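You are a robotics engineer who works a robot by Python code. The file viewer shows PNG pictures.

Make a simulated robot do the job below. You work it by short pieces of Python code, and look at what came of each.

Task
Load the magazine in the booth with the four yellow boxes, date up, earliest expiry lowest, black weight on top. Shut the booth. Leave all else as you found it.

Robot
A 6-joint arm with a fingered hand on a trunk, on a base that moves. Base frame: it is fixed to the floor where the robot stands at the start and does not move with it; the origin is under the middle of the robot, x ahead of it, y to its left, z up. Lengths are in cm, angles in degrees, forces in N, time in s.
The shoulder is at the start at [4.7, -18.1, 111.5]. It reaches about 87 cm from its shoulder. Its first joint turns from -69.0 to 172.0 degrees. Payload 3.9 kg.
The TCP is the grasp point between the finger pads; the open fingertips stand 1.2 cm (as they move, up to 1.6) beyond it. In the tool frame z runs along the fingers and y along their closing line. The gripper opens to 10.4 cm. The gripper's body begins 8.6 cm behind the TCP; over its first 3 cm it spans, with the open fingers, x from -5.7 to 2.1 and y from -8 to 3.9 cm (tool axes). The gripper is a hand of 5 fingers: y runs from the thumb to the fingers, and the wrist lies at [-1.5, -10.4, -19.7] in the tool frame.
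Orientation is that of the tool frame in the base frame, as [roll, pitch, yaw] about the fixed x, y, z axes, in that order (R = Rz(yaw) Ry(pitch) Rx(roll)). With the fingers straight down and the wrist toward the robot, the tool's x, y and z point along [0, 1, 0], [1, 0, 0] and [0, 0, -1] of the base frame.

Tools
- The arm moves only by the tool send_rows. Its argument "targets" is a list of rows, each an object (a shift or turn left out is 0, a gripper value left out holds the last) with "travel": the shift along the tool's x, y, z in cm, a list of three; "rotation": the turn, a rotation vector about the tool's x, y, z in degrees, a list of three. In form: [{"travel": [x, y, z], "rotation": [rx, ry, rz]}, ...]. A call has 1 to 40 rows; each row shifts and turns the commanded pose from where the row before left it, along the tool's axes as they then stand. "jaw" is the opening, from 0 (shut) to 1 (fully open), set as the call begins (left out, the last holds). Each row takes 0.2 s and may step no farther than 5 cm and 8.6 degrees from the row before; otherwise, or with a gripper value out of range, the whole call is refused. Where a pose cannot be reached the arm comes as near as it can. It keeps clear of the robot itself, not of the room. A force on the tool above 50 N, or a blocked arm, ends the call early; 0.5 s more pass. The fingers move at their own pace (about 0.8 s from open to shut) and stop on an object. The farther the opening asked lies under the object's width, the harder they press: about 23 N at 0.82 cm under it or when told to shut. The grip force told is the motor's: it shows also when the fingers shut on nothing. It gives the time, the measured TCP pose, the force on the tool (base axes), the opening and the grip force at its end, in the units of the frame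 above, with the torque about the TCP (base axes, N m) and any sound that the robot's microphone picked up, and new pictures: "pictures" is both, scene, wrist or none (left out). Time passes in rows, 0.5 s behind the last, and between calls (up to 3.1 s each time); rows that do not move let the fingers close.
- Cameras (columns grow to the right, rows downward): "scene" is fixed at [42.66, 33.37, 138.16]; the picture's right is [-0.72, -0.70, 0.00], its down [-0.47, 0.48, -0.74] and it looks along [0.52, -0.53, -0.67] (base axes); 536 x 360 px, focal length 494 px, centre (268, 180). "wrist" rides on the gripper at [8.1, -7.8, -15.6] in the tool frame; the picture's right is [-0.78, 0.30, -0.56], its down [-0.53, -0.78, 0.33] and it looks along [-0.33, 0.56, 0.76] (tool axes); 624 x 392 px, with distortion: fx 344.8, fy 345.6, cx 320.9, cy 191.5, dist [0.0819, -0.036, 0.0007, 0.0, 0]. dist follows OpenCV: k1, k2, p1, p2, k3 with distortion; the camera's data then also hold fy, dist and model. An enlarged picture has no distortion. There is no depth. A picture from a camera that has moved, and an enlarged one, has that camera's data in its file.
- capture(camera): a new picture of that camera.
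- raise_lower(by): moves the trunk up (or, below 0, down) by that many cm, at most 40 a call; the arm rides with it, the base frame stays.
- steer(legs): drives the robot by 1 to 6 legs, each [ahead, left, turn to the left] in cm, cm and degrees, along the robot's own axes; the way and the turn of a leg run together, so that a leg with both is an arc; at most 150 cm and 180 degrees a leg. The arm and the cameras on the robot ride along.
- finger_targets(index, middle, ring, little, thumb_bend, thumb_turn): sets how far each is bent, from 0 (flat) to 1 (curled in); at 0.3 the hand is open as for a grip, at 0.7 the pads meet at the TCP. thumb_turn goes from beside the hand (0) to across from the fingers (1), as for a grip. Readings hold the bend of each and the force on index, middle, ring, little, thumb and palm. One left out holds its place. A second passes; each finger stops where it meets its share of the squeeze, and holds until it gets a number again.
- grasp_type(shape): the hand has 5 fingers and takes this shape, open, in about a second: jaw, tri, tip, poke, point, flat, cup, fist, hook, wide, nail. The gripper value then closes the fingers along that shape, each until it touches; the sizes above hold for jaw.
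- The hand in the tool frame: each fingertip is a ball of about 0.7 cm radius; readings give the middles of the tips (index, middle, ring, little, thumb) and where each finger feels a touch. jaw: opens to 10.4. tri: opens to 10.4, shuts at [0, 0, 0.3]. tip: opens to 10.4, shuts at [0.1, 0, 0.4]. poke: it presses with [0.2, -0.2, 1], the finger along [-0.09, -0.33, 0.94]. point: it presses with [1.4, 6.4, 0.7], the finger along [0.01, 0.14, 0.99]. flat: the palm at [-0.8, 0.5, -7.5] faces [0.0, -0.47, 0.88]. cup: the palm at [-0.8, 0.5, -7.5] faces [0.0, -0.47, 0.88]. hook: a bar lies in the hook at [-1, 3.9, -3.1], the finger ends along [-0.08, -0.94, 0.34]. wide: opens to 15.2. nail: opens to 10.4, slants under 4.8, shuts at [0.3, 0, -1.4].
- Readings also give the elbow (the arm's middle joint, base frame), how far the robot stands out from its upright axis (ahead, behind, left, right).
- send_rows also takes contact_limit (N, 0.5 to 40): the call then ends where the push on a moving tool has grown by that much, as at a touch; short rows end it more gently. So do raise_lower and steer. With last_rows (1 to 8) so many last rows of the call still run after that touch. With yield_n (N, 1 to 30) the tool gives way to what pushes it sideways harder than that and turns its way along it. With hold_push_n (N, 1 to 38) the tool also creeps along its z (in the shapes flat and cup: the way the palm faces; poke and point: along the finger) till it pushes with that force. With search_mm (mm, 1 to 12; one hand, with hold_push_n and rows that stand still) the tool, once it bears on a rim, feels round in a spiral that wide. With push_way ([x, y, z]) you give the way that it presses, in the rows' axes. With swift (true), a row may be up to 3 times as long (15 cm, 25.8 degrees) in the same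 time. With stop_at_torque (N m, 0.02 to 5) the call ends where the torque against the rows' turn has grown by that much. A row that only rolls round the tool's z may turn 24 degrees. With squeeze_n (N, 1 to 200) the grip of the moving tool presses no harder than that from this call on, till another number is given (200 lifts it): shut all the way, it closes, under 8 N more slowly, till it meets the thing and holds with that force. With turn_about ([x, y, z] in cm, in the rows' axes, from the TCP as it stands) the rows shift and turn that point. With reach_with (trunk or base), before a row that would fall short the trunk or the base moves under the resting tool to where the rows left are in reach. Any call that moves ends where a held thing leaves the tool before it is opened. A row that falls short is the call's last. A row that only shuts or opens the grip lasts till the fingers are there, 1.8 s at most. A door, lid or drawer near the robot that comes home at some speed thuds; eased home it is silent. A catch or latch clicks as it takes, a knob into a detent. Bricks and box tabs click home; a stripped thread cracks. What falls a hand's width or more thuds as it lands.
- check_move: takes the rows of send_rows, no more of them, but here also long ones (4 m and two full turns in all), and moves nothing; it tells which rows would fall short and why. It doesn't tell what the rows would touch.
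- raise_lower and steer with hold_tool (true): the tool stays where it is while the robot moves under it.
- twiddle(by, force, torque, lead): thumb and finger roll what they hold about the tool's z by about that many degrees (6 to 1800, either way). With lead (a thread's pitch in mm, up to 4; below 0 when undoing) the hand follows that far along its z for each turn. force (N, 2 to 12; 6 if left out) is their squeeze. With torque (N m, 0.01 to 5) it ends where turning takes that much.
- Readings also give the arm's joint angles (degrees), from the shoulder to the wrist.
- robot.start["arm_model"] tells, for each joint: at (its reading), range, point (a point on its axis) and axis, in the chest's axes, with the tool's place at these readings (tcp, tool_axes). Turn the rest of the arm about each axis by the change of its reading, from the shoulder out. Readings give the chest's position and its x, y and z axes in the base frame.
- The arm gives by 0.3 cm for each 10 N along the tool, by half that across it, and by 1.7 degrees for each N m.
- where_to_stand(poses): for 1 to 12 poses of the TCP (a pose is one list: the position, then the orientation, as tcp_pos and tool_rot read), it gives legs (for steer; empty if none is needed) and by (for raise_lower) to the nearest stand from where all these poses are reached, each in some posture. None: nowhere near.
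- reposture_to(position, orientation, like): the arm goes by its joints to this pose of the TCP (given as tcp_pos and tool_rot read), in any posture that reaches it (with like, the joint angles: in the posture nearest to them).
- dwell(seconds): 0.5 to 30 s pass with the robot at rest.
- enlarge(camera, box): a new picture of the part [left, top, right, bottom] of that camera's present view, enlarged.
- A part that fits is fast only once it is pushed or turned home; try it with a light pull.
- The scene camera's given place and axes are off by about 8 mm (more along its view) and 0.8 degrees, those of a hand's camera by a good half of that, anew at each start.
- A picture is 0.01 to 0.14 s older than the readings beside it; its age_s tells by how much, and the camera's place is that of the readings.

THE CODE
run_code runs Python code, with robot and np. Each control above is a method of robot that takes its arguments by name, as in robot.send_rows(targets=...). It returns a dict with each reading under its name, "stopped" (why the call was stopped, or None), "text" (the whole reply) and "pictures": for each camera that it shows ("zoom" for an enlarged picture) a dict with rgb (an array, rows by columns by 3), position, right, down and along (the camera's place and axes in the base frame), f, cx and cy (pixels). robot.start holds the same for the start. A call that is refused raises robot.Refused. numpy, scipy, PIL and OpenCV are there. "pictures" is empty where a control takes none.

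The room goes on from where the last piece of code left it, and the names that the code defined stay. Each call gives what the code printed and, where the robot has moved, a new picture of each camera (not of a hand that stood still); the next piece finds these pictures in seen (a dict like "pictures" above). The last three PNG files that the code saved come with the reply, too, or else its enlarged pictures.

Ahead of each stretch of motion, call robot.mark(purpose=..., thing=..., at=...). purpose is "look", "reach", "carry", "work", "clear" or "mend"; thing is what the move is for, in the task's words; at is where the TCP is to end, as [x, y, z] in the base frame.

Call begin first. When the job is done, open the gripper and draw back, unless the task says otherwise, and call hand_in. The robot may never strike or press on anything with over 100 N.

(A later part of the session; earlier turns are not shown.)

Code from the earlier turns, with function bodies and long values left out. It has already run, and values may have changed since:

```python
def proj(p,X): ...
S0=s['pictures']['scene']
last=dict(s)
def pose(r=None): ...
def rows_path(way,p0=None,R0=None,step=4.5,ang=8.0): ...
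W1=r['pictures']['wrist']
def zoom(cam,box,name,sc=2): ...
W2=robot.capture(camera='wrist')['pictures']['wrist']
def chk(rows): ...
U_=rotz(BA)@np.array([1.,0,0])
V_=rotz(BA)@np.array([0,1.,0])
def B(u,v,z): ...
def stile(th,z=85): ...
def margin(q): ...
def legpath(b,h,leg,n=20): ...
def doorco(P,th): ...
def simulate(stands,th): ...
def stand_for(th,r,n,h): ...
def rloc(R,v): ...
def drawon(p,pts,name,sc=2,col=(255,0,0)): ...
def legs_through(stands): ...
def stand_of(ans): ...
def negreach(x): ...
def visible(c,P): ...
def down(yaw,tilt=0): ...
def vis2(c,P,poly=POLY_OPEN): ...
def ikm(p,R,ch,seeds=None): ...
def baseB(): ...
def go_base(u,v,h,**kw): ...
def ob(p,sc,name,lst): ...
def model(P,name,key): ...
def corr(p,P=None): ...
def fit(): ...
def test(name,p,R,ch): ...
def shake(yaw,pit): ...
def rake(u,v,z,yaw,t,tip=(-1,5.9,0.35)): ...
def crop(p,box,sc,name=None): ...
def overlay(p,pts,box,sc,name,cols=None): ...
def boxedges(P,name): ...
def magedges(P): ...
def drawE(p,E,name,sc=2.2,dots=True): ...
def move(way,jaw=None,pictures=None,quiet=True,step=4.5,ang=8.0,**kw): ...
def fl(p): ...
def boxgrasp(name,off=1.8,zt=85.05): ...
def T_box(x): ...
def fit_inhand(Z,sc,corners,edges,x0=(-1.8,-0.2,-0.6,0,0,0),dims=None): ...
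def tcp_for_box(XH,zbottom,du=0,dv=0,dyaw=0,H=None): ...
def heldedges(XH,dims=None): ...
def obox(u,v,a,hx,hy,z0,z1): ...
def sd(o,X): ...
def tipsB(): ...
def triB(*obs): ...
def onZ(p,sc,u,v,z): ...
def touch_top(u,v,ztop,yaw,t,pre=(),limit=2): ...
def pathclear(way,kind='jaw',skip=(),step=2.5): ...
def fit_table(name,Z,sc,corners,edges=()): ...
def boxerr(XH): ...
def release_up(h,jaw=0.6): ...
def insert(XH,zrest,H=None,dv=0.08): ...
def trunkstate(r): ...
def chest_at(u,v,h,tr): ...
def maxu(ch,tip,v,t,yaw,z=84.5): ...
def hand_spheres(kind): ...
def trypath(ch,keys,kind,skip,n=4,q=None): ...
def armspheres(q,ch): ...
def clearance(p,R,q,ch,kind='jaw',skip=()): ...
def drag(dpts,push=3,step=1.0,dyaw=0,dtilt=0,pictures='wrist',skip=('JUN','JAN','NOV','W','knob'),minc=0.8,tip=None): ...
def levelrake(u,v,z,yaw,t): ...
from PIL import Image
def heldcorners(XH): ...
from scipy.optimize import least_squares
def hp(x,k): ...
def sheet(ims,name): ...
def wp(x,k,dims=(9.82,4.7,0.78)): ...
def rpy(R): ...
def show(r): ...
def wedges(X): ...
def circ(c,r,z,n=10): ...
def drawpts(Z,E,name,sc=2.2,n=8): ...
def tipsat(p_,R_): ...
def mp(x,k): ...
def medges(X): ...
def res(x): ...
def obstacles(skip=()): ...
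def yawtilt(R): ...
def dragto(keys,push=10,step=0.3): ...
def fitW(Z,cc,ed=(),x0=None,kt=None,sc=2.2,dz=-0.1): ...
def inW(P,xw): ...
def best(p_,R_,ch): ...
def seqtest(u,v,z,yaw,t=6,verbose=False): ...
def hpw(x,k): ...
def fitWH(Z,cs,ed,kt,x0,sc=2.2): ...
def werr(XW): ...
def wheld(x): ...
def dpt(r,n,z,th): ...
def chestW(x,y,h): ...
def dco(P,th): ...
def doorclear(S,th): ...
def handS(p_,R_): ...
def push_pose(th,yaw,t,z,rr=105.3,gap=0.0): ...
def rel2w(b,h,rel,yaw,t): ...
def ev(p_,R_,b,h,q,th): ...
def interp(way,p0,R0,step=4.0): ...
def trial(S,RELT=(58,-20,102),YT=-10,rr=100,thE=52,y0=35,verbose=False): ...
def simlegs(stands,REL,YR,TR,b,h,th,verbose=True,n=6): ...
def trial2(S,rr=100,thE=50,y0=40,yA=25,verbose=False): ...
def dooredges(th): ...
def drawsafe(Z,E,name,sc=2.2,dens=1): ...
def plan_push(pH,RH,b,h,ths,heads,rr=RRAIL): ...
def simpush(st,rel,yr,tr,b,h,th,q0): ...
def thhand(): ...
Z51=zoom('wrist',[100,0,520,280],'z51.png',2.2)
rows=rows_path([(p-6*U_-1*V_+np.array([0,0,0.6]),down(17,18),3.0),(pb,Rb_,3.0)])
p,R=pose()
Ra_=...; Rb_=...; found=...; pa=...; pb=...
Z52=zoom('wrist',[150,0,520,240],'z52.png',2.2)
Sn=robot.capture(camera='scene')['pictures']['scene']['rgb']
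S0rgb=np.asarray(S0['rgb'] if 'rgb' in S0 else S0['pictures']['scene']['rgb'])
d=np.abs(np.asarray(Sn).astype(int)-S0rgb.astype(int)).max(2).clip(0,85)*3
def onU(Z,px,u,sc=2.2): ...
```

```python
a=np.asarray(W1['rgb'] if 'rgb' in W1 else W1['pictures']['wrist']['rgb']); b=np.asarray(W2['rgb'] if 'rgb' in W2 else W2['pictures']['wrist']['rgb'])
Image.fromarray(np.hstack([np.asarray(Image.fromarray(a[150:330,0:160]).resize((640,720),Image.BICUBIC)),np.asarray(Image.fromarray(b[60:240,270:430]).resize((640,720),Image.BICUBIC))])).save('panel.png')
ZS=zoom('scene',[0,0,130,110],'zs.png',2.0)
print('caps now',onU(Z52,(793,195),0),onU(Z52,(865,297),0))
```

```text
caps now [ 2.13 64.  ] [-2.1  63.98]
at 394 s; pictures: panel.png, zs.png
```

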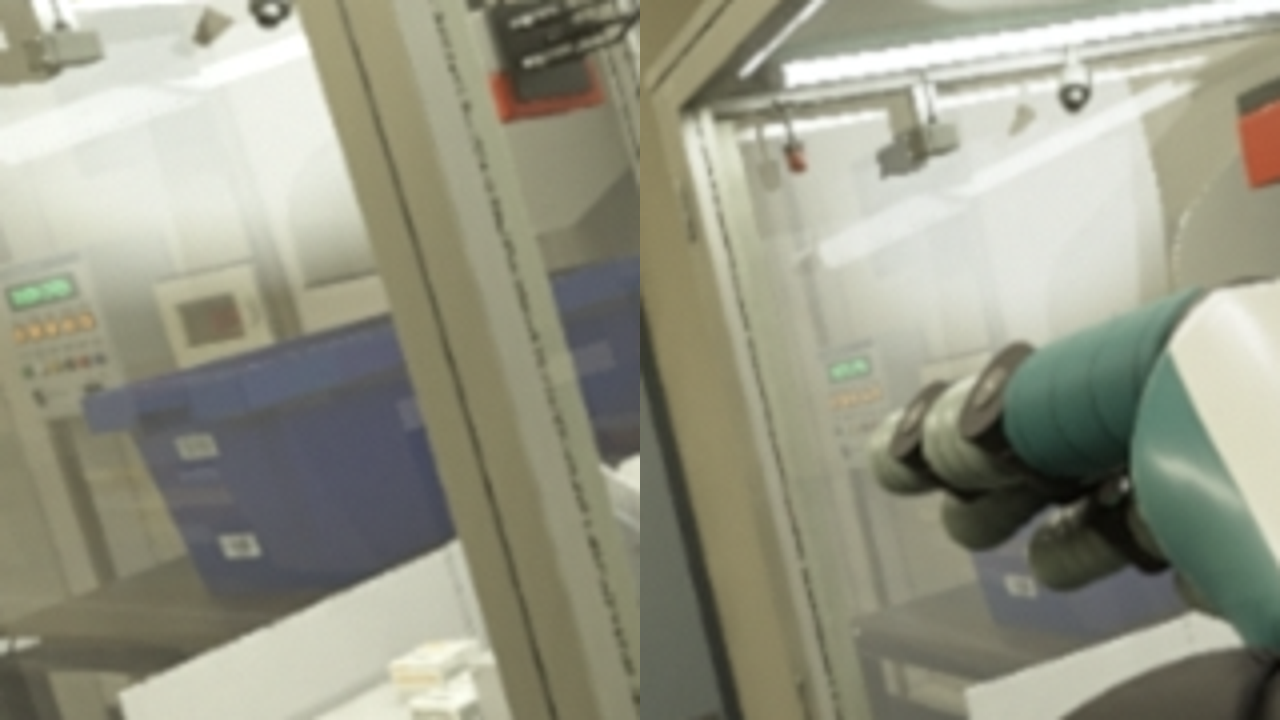

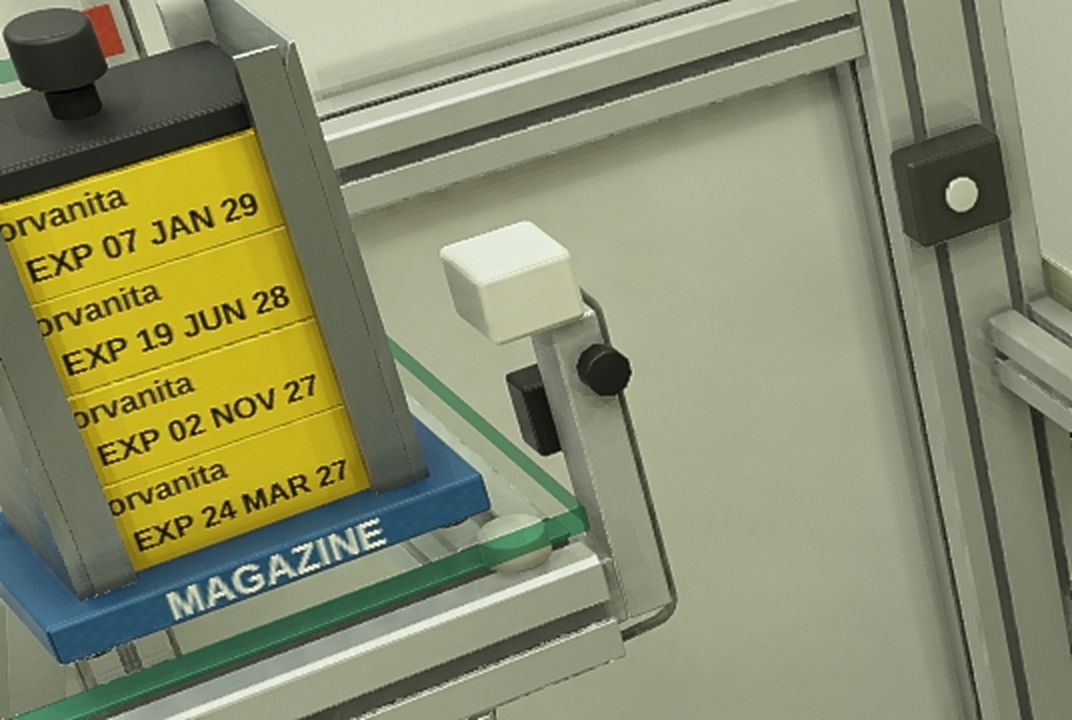

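Request:
hand_in()

```text
Handed in.
```

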